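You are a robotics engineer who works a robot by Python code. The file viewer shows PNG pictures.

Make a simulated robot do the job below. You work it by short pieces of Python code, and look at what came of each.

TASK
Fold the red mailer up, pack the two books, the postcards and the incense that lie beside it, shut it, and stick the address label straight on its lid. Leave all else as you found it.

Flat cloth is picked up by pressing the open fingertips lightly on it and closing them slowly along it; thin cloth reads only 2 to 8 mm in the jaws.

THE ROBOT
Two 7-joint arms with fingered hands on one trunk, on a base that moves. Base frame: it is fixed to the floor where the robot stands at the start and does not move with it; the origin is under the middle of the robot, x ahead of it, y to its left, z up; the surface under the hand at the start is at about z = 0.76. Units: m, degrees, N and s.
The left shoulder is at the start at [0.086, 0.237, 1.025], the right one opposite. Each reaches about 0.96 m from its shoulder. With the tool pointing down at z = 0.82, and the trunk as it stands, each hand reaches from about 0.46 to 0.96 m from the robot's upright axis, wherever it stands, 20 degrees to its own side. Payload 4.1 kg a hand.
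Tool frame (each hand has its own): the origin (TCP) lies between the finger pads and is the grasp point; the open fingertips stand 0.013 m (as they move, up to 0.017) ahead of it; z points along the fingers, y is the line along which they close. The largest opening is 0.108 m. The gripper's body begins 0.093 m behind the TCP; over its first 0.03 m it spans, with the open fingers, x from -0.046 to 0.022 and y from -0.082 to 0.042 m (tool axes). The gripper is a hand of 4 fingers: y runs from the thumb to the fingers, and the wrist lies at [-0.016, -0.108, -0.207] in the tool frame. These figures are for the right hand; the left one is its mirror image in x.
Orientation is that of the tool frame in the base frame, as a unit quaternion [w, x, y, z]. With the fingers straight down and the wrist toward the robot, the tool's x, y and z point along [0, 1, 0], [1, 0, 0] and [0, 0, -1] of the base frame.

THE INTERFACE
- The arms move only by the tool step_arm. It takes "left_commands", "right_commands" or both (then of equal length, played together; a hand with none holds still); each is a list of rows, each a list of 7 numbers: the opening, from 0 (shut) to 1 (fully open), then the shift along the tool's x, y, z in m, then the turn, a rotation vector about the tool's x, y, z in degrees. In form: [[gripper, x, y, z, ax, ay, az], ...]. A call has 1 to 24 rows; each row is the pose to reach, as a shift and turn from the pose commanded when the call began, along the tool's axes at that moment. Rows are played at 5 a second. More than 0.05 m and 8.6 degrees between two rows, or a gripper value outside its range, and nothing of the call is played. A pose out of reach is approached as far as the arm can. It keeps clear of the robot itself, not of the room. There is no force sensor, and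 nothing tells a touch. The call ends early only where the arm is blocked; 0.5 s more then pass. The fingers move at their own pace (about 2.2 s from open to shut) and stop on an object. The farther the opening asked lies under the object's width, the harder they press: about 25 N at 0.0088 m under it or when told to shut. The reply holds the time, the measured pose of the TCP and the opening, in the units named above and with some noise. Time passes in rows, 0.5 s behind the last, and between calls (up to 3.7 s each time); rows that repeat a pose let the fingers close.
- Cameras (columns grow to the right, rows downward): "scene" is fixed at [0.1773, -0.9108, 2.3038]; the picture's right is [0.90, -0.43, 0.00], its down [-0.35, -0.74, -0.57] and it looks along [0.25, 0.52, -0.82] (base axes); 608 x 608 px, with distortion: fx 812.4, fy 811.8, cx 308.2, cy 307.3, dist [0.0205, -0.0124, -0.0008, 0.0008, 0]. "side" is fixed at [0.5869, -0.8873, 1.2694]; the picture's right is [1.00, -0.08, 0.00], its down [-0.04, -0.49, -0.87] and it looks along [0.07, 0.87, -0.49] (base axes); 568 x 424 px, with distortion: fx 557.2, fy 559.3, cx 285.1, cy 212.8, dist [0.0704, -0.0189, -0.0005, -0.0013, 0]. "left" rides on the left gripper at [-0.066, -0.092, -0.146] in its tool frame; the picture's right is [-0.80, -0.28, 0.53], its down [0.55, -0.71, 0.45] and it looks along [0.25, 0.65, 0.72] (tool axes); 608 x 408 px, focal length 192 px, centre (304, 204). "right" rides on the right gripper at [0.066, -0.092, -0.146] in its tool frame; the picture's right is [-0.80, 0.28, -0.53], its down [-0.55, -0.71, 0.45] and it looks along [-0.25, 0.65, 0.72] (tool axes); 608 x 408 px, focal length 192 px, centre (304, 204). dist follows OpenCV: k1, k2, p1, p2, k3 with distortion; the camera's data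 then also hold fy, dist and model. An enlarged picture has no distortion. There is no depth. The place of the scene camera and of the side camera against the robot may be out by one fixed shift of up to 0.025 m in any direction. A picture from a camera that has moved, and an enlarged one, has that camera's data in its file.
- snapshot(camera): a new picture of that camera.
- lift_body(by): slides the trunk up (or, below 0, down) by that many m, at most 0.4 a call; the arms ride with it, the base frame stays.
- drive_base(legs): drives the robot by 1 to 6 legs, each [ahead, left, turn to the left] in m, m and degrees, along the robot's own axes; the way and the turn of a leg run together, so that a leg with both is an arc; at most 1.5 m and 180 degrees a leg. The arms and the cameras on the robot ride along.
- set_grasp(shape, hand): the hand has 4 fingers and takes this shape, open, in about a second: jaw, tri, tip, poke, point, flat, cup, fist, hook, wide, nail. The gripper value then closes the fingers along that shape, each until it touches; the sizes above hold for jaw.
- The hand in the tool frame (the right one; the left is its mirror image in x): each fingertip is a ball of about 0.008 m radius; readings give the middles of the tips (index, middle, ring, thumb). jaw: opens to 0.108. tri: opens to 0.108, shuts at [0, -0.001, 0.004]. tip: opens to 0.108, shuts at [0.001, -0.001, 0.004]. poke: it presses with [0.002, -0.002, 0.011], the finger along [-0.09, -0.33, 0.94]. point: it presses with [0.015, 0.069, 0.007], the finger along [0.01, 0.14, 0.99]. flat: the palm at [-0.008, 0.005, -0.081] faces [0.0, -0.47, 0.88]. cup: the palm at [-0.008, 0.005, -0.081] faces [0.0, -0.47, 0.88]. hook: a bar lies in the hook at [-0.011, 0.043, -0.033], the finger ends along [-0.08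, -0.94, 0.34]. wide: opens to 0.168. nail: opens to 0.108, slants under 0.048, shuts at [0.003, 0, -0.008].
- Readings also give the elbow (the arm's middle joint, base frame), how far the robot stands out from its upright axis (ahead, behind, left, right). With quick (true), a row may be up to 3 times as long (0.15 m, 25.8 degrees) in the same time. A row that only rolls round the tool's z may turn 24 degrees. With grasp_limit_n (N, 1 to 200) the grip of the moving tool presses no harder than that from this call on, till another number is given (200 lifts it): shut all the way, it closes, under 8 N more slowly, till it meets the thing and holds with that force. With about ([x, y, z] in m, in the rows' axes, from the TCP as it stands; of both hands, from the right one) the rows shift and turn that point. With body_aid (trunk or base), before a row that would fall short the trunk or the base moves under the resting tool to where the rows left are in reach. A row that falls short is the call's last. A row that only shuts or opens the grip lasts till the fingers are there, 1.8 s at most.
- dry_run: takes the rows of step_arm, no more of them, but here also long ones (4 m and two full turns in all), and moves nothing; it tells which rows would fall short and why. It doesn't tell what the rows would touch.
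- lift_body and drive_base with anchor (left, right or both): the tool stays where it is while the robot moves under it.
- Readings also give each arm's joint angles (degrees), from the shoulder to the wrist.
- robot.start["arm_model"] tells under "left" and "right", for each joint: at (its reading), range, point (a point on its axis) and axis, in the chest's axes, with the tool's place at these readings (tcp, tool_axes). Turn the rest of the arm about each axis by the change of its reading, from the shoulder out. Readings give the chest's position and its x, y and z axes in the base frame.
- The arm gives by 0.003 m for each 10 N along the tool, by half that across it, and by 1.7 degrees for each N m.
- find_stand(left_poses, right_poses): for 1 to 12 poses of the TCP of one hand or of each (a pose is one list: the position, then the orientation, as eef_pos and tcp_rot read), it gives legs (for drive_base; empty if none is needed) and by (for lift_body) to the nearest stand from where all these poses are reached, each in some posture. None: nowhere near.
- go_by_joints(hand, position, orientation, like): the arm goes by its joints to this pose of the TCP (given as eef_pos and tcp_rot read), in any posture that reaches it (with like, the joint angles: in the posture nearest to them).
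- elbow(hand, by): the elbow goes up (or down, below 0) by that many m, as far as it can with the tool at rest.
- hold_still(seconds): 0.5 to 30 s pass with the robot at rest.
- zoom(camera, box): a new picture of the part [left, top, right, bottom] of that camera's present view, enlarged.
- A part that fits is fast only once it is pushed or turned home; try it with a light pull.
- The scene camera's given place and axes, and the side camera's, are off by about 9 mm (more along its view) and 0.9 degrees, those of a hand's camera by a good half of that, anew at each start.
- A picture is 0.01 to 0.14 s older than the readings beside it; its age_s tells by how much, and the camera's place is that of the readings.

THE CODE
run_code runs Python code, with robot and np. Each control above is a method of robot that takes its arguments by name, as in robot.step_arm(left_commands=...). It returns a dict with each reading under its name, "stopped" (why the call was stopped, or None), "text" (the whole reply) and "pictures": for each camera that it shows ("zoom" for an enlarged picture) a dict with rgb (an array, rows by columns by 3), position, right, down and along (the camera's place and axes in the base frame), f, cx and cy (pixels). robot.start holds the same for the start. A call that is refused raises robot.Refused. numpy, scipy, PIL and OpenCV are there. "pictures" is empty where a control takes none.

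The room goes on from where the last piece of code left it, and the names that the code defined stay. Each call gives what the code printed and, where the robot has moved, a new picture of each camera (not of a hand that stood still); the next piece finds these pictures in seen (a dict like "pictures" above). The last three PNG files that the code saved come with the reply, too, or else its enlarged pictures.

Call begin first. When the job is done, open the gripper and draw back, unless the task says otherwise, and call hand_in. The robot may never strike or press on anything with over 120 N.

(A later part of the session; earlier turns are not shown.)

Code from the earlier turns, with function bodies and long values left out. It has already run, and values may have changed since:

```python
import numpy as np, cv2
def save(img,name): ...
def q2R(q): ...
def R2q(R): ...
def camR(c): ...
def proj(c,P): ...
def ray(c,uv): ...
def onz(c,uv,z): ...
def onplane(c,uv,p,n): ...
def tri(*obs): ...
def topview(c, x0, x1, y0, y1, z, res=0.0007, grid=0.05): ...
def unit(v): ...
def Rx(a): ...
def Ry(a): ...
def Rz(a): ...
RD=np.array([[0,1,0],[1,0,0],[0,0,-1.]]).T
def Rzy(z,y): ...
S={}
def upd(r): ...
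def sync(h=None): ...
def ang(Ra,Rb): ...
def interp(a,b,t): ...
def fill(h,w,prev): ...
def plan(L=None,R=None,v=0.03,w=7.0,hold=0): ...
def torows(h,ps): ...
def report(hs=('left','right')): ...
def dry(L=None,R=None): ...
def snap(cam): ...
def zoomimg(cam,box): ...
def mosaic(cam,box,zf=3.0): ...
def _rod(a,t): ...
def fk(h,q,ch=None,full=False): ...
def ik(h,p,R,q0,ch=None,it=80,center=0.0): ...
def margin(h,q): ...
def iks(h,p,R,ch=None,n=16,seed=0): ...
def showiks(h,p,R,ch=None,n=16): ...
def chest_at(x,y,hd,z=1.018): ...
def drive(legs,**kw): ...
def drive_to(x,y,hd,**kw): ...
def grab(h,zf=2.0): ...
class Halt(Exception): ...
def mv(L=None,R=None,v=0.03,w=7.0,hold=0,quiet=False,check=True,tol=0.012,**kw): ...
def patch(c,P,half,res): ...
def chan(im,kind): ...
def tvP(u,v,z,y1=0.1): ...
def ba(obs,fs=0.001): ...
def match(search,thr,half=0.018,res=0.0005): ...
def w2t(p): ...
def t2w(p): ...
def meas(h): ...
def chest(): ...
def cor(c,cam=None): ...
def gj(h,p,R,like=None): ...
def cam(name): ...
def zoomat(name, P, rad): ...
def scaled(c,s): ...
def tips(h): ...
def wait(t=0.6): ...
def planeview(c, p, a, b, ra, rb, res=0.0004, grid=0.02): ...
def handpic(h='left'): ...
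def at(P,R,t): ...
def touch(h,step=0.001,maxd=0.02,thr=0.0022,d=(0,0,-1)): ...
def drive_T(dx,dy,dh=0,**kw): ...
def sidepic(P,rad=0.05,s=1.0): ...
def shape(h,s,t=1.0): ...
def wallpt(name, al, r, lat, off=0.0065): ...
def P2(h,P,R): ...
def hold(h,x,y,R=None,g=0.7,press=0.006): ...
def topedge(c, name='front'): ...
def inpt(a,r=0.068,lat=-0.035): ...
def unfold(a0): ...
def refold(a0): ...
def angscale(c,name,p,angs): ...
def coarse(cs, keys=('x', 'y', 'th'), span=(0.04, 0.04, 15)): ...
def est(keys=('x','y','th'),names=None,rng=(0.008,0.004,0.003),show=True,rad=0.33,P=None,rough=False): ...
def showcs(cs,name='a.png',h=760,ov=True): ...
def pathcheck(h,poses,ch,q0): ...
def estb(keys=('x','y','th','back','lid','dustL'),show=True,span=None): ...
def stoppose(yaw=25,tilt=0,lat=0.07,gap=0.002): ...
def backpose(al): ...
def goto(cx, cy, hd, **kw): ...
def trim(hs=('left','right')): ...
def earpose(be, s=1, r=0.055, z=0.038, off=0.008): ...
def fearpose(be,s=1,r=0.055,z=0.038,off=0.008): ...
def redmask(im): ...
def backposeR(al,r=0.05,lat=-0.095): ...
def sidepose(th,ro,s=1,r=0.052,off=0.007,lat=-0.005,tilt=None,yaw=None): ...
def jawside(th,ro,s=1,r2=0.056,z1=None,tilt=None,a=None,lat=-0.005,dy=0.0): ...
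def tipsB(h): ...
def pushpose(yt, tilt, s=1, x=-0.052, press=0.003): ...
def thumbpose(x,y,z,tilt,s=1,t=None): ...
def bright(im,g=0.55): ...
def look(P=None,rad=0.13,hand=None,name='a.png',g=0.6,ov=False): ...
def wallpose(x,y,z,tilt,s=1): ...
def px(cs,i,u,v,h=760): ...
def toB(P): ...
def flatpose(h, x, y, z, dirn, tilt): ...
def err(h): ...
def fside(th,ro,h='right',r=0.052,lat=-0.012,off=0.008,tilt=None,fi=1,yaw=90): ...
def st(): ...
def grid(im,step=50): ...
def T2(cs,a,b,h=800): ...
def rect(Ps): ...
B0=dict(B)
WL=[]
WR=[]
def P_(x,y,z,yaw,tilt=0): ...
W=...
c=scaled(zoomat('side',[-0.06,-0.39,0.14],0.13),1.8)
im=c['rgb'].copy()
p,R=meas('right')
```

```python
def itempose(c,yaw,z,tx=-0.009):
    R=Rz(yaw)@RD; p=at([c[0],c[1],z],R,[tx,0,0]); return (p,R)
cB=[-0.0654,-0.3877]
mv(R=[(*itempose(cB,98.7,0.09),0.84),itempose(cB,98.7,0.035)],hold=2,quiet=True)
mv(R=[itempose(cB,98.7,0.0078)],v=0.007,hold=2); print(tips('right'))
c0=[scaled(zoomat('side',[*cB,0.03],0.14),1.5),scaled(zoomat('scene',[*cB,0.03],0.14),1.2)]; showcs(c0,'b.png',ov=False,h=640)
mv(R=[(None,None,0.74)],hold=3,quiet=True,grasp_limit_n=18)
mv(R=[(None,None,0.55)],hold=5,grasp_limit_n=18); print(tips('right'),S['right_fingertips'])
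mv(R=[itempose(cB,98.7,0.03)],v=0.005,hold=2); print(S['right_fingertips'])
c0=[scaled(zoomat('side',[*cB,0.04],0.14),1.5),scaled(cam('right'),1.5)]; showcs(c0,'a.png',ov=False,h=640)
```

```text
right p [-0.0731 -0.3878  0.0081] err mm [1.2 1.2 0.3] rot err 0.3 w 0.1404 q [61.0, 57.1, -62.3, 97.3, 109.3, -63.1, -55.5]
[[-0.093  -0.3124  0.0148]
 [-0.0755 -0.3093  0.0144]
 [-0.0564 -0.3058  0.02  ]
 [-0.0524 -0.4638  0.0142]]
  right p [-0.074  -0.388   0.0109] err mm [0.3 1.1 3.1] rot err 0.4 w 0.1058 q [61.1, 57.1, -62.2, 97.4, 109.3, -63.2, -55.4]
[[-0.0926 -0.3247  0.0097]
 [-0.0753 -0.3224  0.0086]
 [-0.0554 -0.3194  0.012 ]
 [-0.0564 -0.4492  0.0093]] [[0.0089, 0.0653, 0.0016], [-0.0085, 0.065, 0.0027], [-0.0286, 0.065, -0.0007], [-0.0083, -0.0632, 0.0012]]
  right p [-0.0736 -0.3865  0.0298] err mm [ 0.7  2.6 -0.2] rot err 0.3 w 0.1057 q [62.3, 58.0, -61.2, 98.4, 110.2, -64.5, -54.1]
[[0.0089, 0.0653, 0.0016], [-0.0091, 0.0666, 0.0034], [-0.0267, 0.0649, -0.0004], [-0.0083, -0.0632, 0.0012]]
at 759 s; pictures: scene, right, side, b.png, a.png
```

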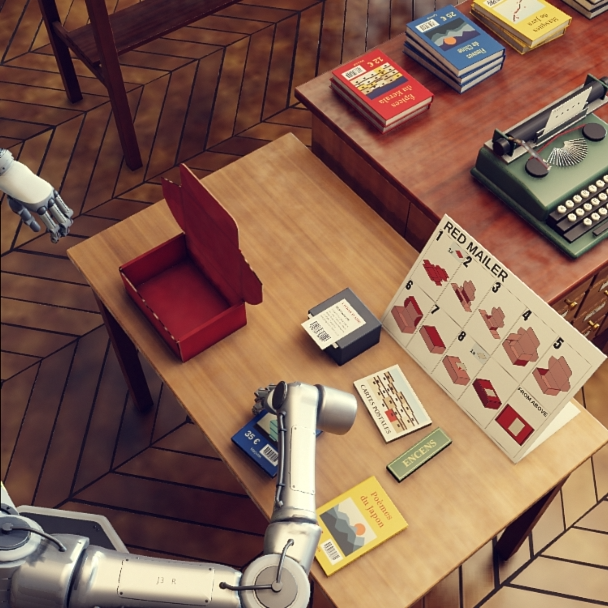

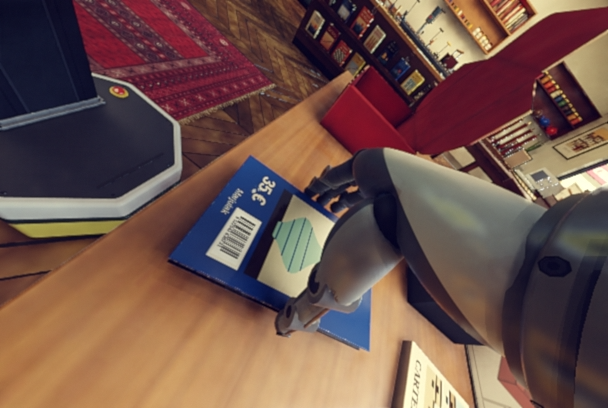

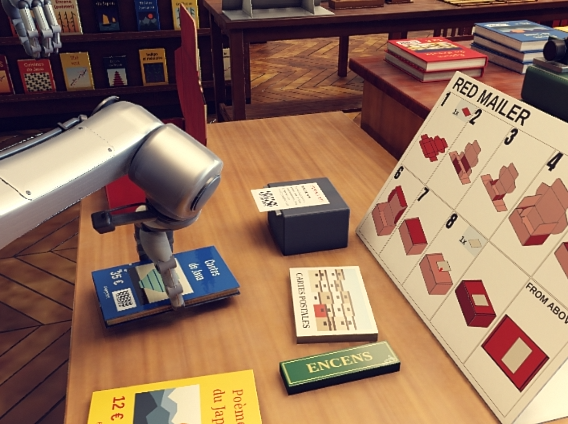

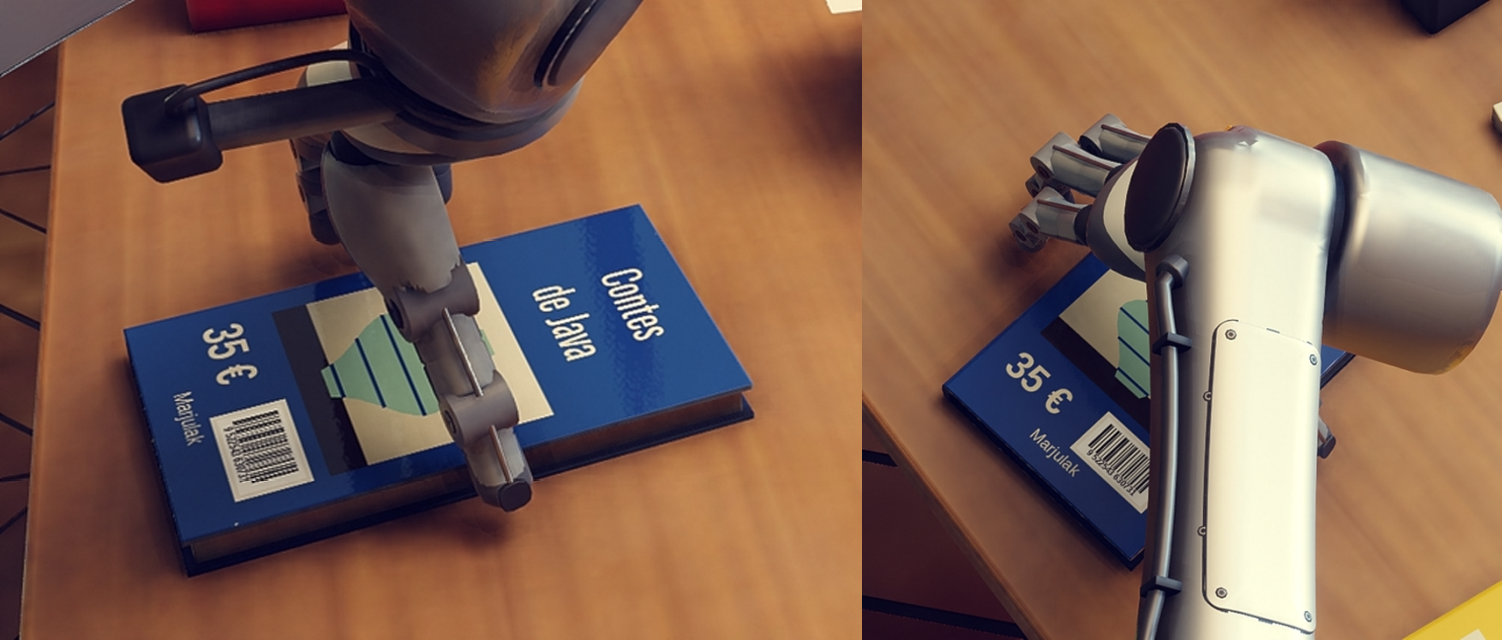

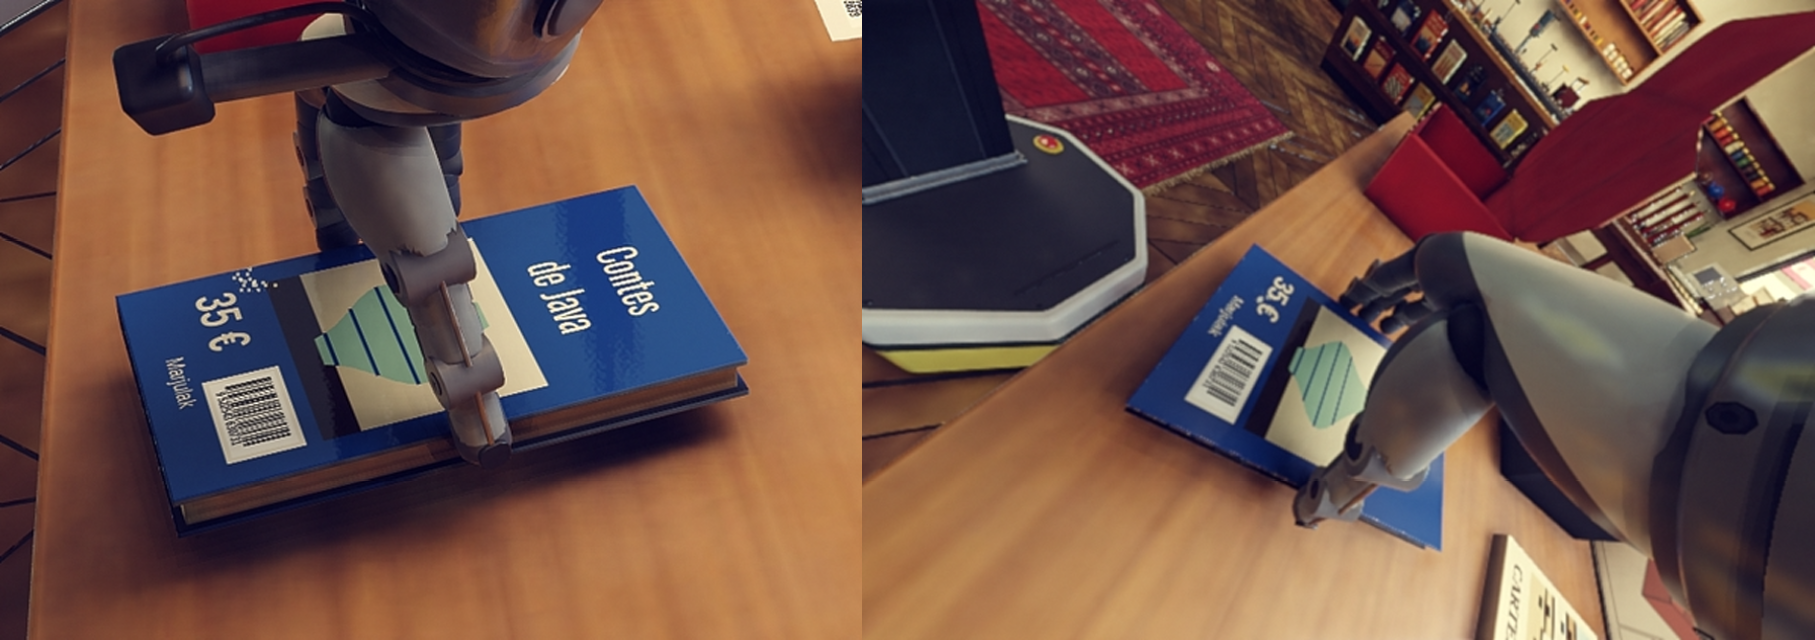

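```python
mv(R=[itempose([-0.08,-0.38],98.7,0.10),itempose([-0.09,-0.36],50,0.125),itempose([-0.08,-0.33],0,0.125),itempose([-0.075,-0.1],0,0.125),itempose([-0.0605,0.002],0,0.125),itempose([-0.0605,0.002],0,0.10)],v=0.015,w=5,hold=2)
print(S['right_fingertips'])
cs=look(P=bp(0,0,0.07),rad=0.17,g=0.8)
```

```text
right p [-0.0596  0.0121  0.102 ] err mm [0.9 1.1 2. ] rot err 0.2 w 0.1054 q [84.9, 5.9, -75.6, 84.7, 44.6, -91.0, 95.0]
[[0.0094, 0.0642, 0.0023], [-0.0083, 0.065, 0.0034], [-0.0277, 0.062, -0.0018], [-0.0087, -0.0637, 0.0013]]
at 771 s; pictures: scene, right, side, a.png
```

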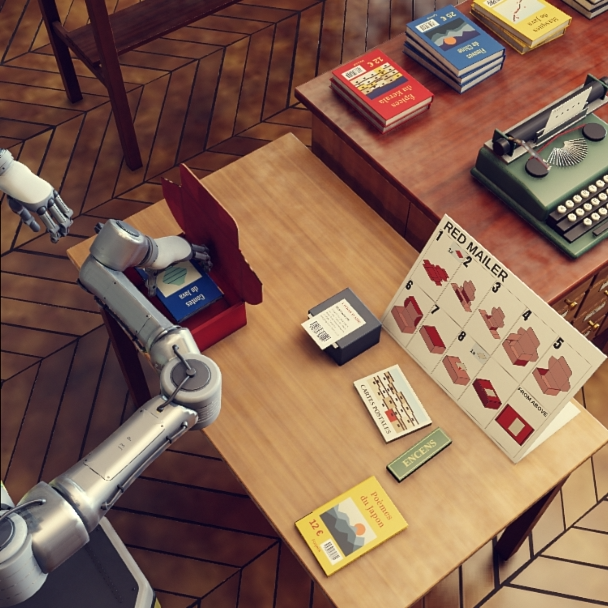

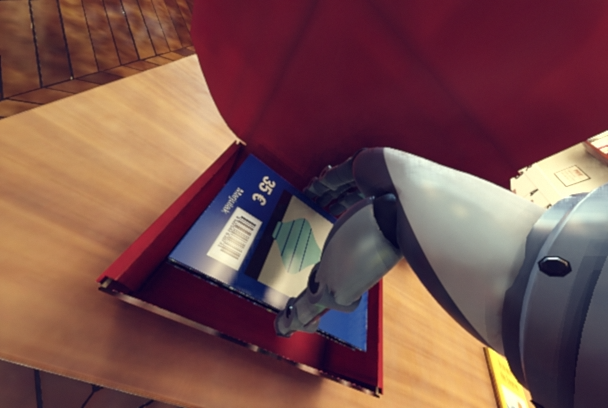

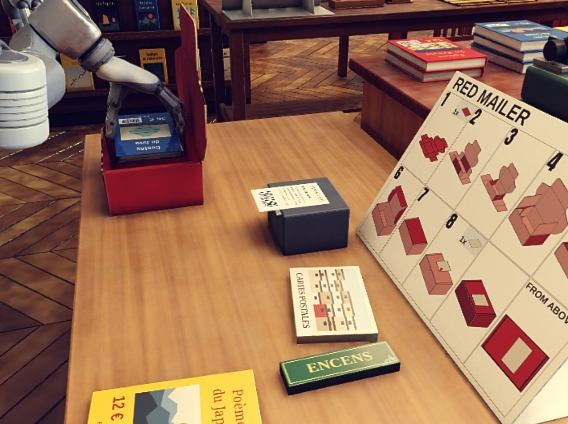

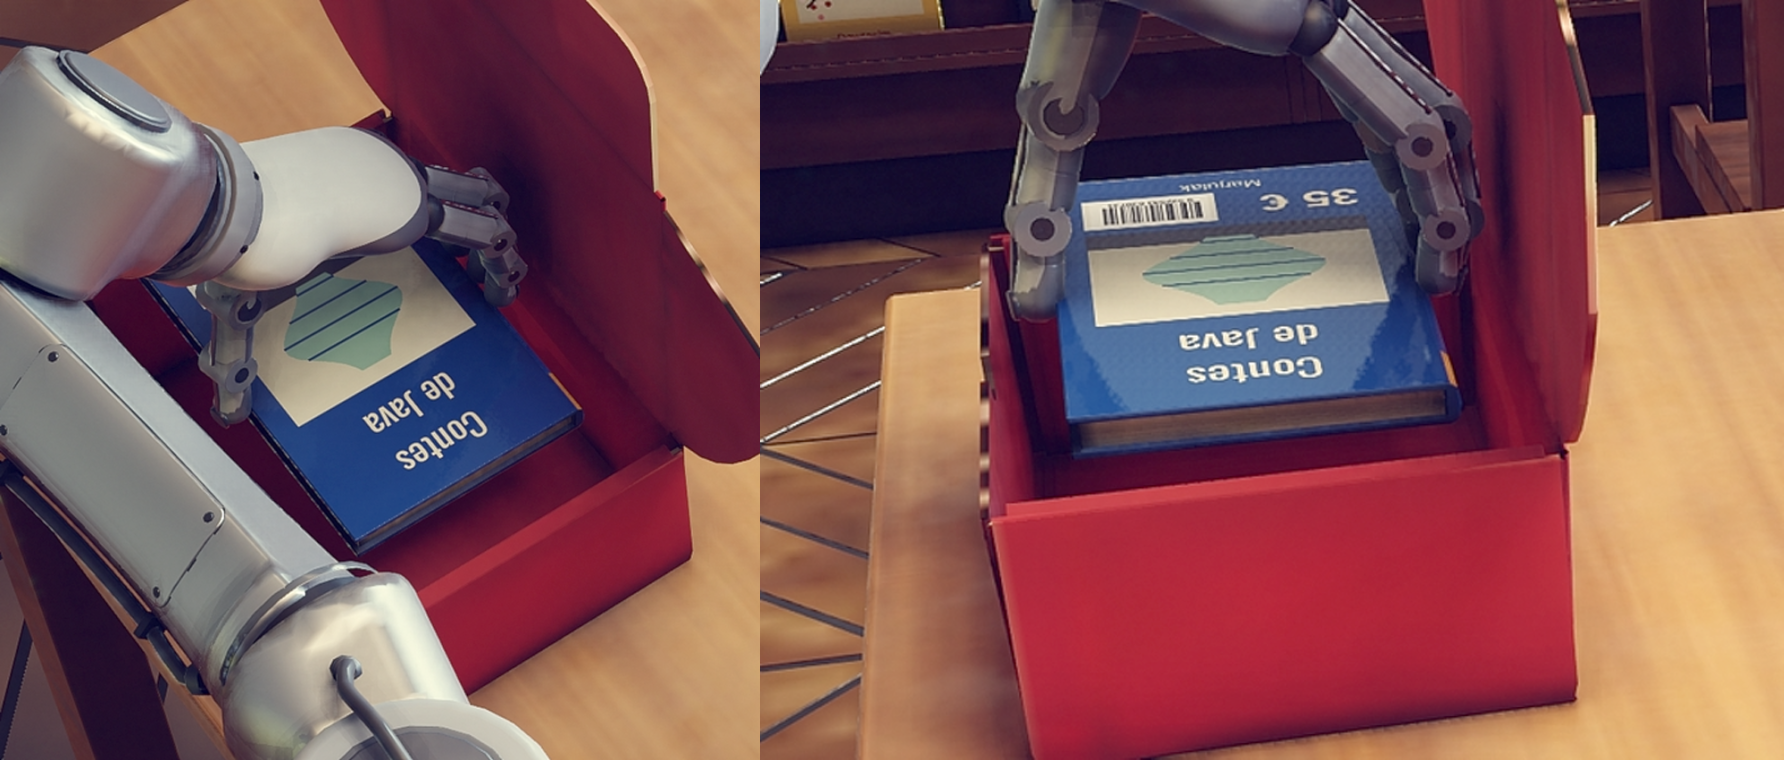

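```python
def put(c,z,gopen,gafter,yaw=0):
    mv(R=[itempose(c,yaw,z+0.03)],v=0.008,hold=1,quiet=True); print(err('right'))
    mv(R=[itempose(c,yaw,z+0.005)],v=0.005,hold=1,quiet=True); print(err('right'))
    mv(R=[itempose(c,yaw,z-0.0005)],v=0.002,hold=2,quiet=True); print(err('right'),meas('right')[0])
    mv(R=[(None,None,gopen)],hold=5,quiet=True); print(err('right'),S['right_grip_width'],S['right_fingertips'])
put([-0.0600,0.002],0.0135,0.73,0.6)
cs=look(P=bp(0,0,0.05),rad=0.17,g=0.7,hand=['right'],ov=False)
```

```text
[1.6 2.4 1.1]
[-0.4  2.5  4.8]
[ 1.3  2.1 10.1] [-0.0587  0.0131  0.0231]
[1.8 1.3 6.4] 0.1238 [[0.008, 0.069, 0.0007], [-0.0087, 0.0714, -0.0008], [-0.0268, 0.0699, -0.0035], [-0.008, -0.0687, -0.0024]]
at 777 s; pictures: scene, right, side, a.png, b.png
```

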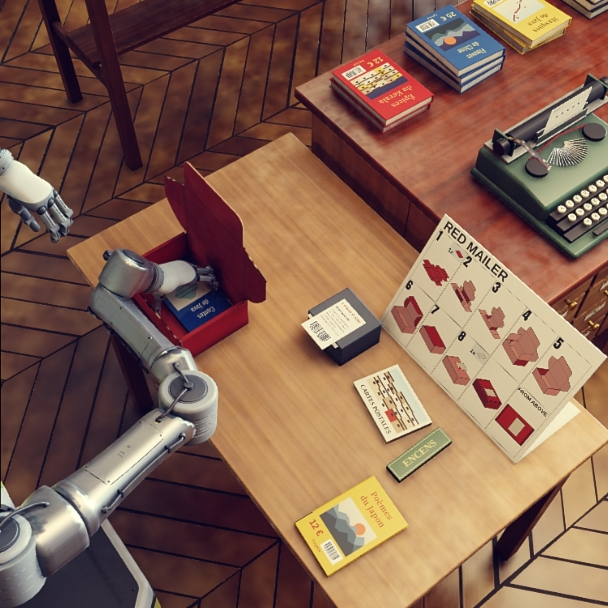

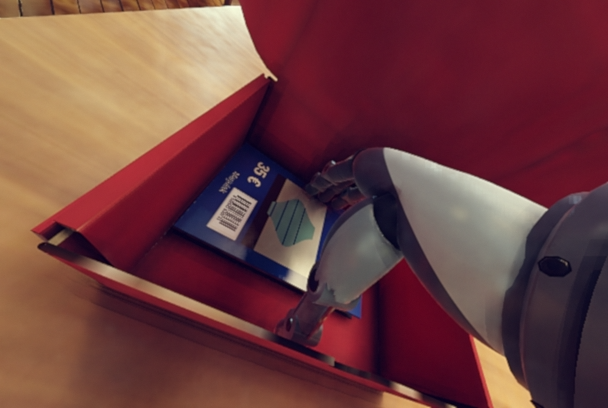

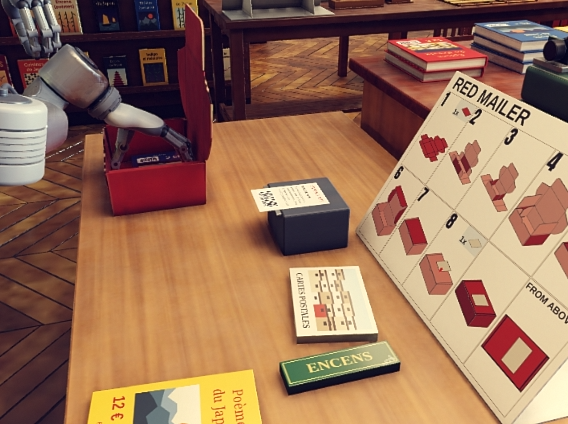

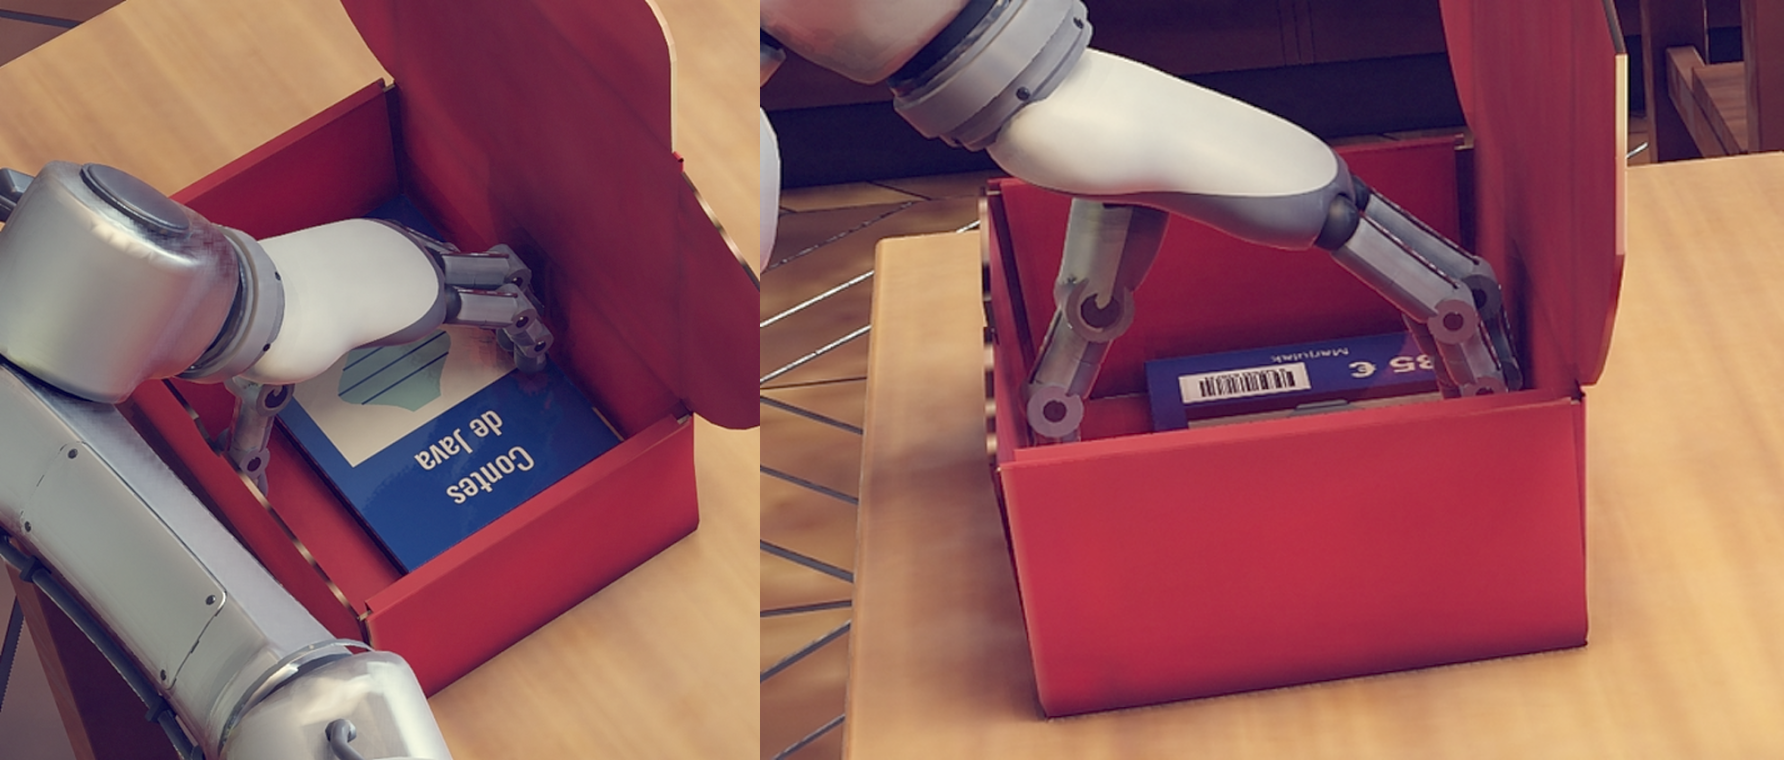

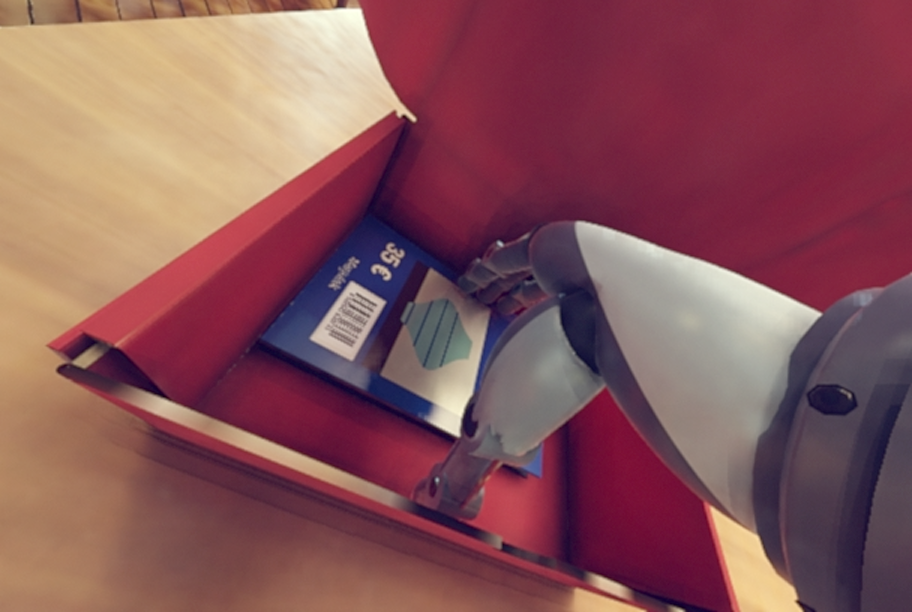

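```python
mv(R=[itempose([-0.060,0.002],0,0.028)],v=0.004,hold=1,quiet=True)
mv(R=[(*itempose([-0.060,0.002],0,0.036),0.62)],v=0.003,hold=2,quiet=True)
mv(R=[itempose([-0.062,0.002],0,0.12),itempose([-0.09,-0.3],0,0.13)],v=0.02,hold=1,grasp_limit_n=200)
cs=estb(keys=('x','y','th','back','lid','front')); o=bR(np.eye(3))
c=zoomat('scene',bp(0,0,0.02),0.15); d=dict(c); d['rgb']=bright(c['rgb'])
save(topview(d,B['x']-0.12,B['x']+0.12,B['y']-0.15,B['y']+0.15,0.017,res=0.0004),'b.png')
```

```text
right p [-0.0885 -0.2888  0.1302] err mm [1.5 2.2 0.2] rot err 0.3 w 0.1053 q [71.1, 49.5, -68.3, 128.3, 45.9, -92.5, 90.8]
{'x': -0.0537, 'y': 0.0007, 'th': 0.6, 'back': 87.2, 'lid': -0.6, 'front': 85.6} 856 med 0.54 mm
at 785 s; pictures: scene, right, side, a.png, b.png
```

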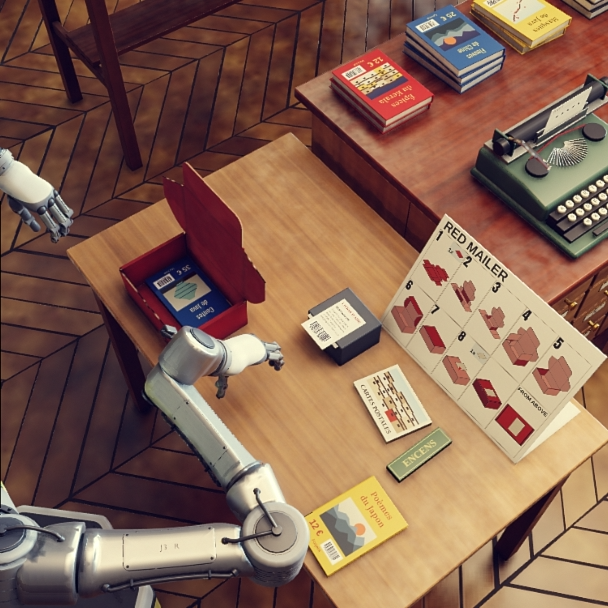

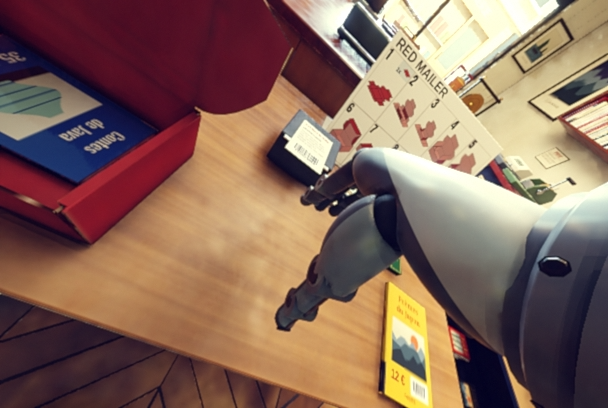

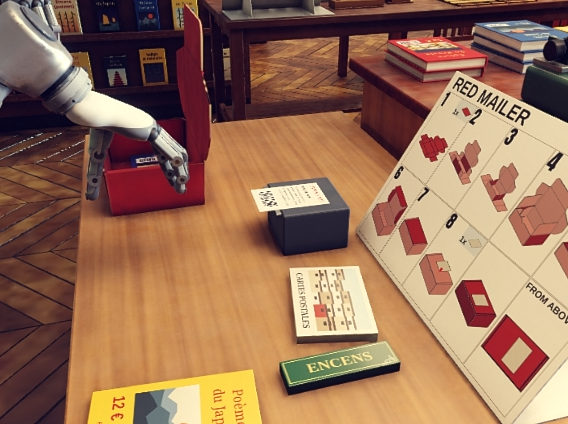

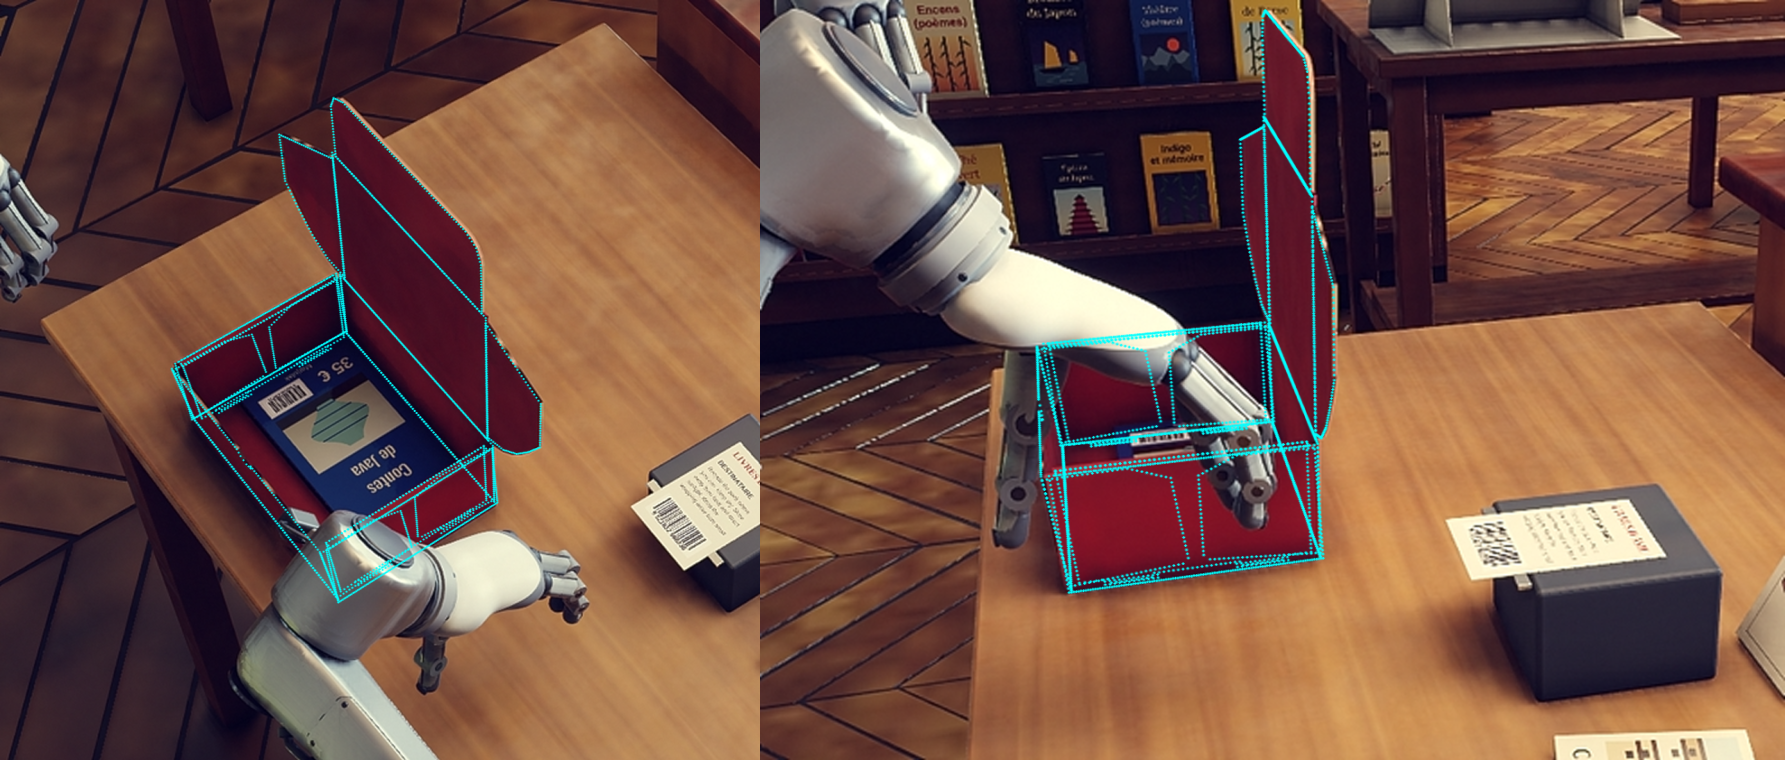

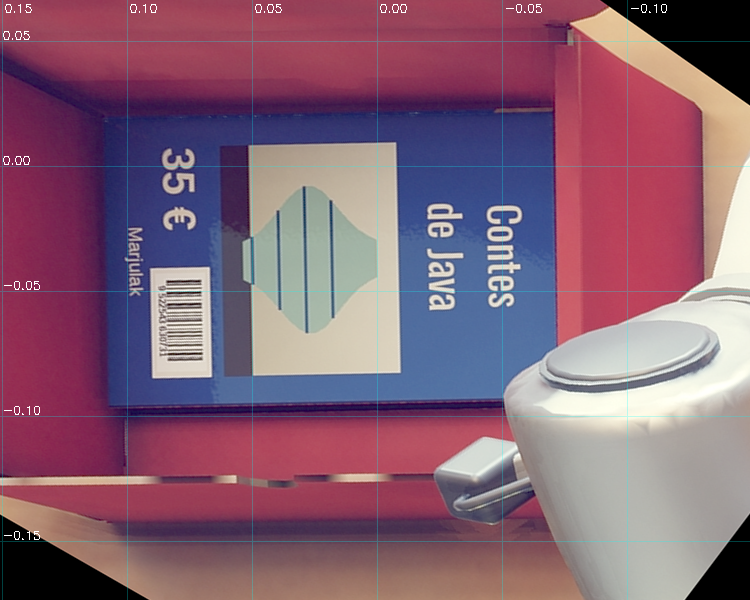

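```python
mv(R=[P_(-0.07,-0.27,0.17,60),flatpose('right',0.01,-0.03,0.18,1,-10)],L=[(*wallpose(-0.08,0.18,0.16,5,1),0.35),wallpose(-0.03,0.1175,0.13,5,1)],quiet=True)
shape('right','flat')
mv(L=[wallpose(-0.03,0.1175,0.065,5,1)],R=[flatpose('right',0.012,0.035,0.12,1,-8)],v=0.015,hold=1,quiet=True)
mv(L=[(None,None,0.1)],hold=3,quiet=True,grasp_limit_n=10); mv(L=[(None,None,0.0)],hold=3,quiet=True)
mv(R=[flatpose('right',0.012,0.04,0.035,1,-8)],v=0.015,hold=1,quiet=True)
mv(R=[flatpose('right',0.012,0.04,0.016,1,-8)],v=0.004,hold=2,quiet=True); print(err('right'),tipsB('right'))
mv(R=[flatpose('right',0.012,0.022,0.016,1,-8)],v=0.003,hold=2,quiet=True); print(err('right'),tipsB('right'))
mv(R=[flatpose('right',0.012,0.022,0.04,1,-8)],v=0.005,hold=1,quiet=True)
cs=look(P=bp(0,0.04,0.03),rad=0.14,g=0.6,hand=['left','right'])
```

```text
right flat None 0.0 [[0.0112, 0.101, -0.0234], [-0.0119, 0.1135, -0.0214], [-0.0358, 0.1056, -0.0266], [0.0137, 0.0529, -0.0302]]
[2.4 2.7 1.8] [[-0.008   0.0311  0.0222]
 [ 0.0151  0.0465  0.0182]
 [ 0.039   0.0361  0.0247]
 [-0.0104 -0.0147  0.0352]]
[0.5 2.2 2.4] [[-0.0095  0.0126  0.0229]
 [ 0.0126  0.025   0.0187]
 [ 0.0375  0.0175  0.0253]
 [-0.0121 -0.0332  0.0358]]
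at 805 s; pictures: scene, right, left, side, a.png, b.png
```

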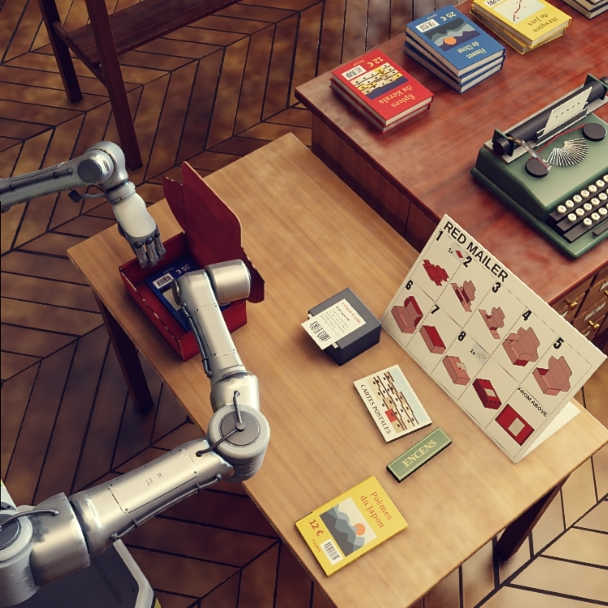

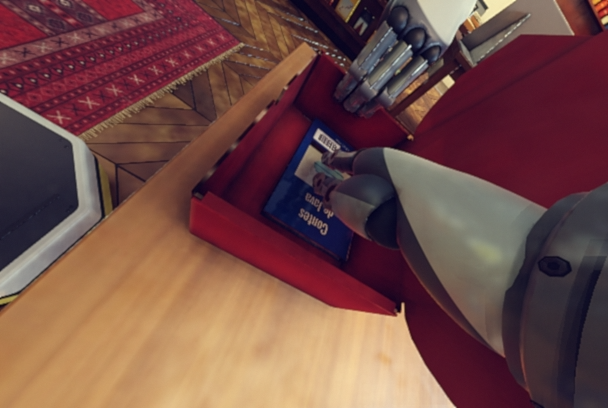

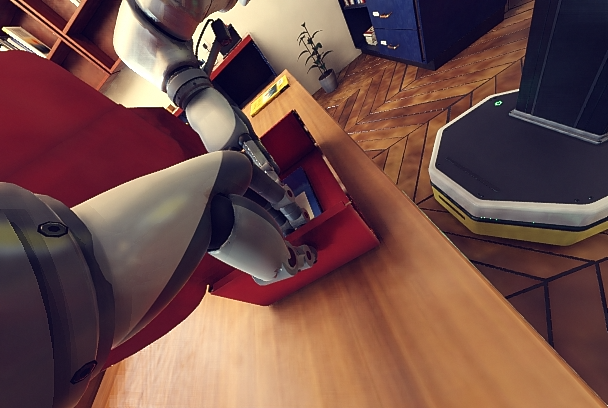

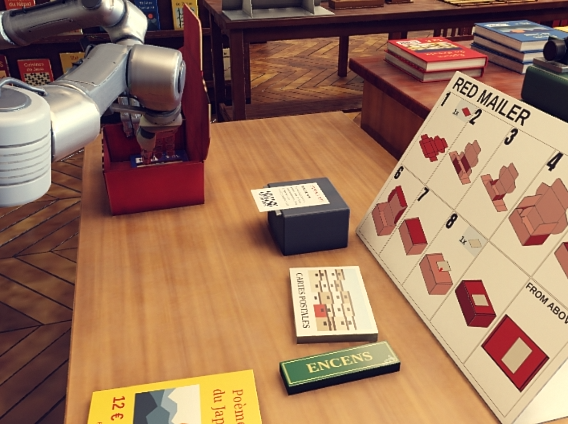

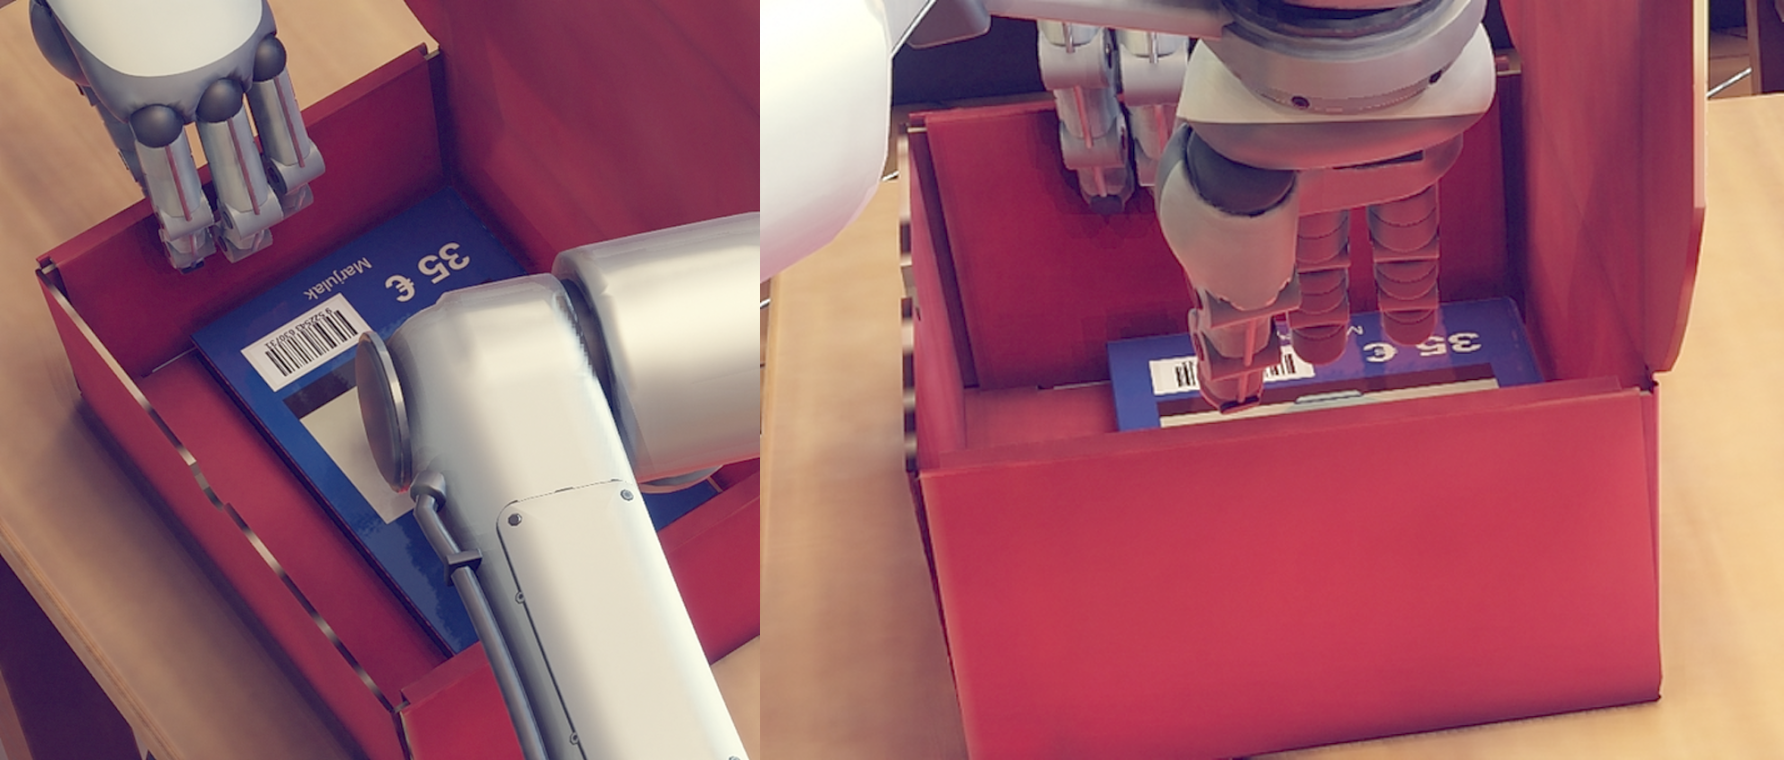

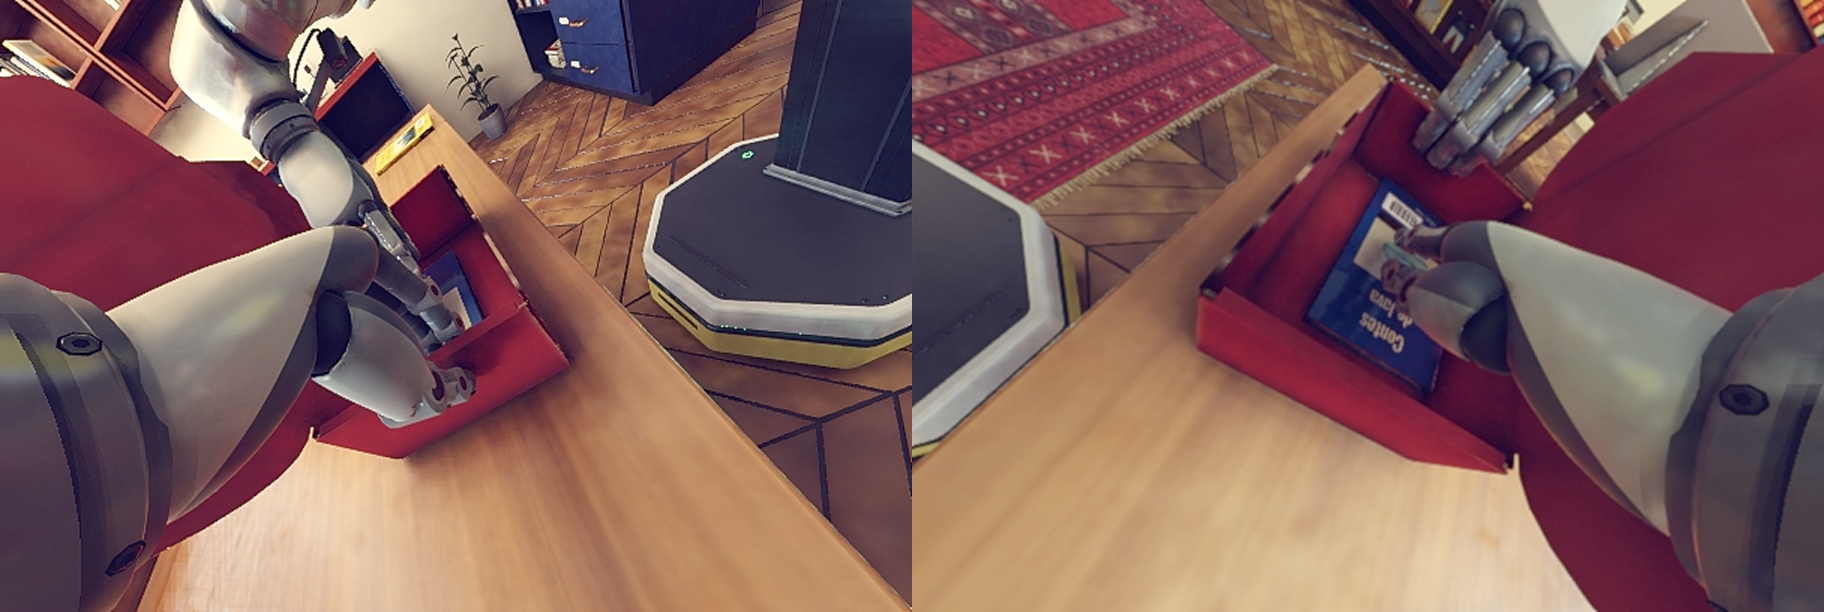

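```python
for a,b in[((193,334),(1108,341)),((451,186),(1511,297)),((337,294),(1313,347))]:
    P,e=T2(cs,a,b,760); print(toB(P),e)
print(tipsB('right'),err('right'))
```

```text
[-0.0407  0.1084  0.0181] [0.0003, 0.0003]
[0.0741 0.1087 0.0178] [0.0003, 0.0003]
[0.0142 0.0943 0.0148] [0.001, 0.001]
[[-0.0096  0.0122  0.0452]
 [ 0.0125  0.0247  0.0411]
 [ 0.0374  0.0173  0.0477]
 [-0.012  -0.0335  0.0583]] [0.9 1.8 1. ]
at 805 s; pictures: none, as the robot has not moved
```

```python
mv(R=[flatpose('right',0.012,0.042,0.035,1,-5)],v=0.015,hold=1,quiet=True)
mv(R=[flatpose('right',0.012,0.042,0.010,1,-5)],v=0.004,hold=2,quiet=True); print(err('right'),tipsB('right'))
mv(R=[flatpose('right',0.012,0.024,0.010,1,-5)],v=0.003,hold=2,quiet=True); print(err('right'),tipsB('right'))
mv(R=[flatpose('right',0.012,0.024,0.04,1,-5)],v=0.005,hold=1,quiet=True)
cs=look(P=bp(0,0.04,0.03),rad=0.14,g=0.6)
```

```text
[0.2 2.1 2.6] [[-0.0121  0.0324  0.0184]
 [ 0.0129  0.0478  0.0182]
 [ 0.0369  0.0368  0.0212]
 [-0.0127 -0.0145  0.0279]]
[1.5 4.2 5.4] [[-0.0115  0.0194  0.0252]
 [ 0.0128  0.0304  0.0182]
 [ 0.038   0.0208  0.0244]
 [-0.0114 -0.0306  0.031 ]]
at 812 s; pictures: scene, right, side, a.png
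```

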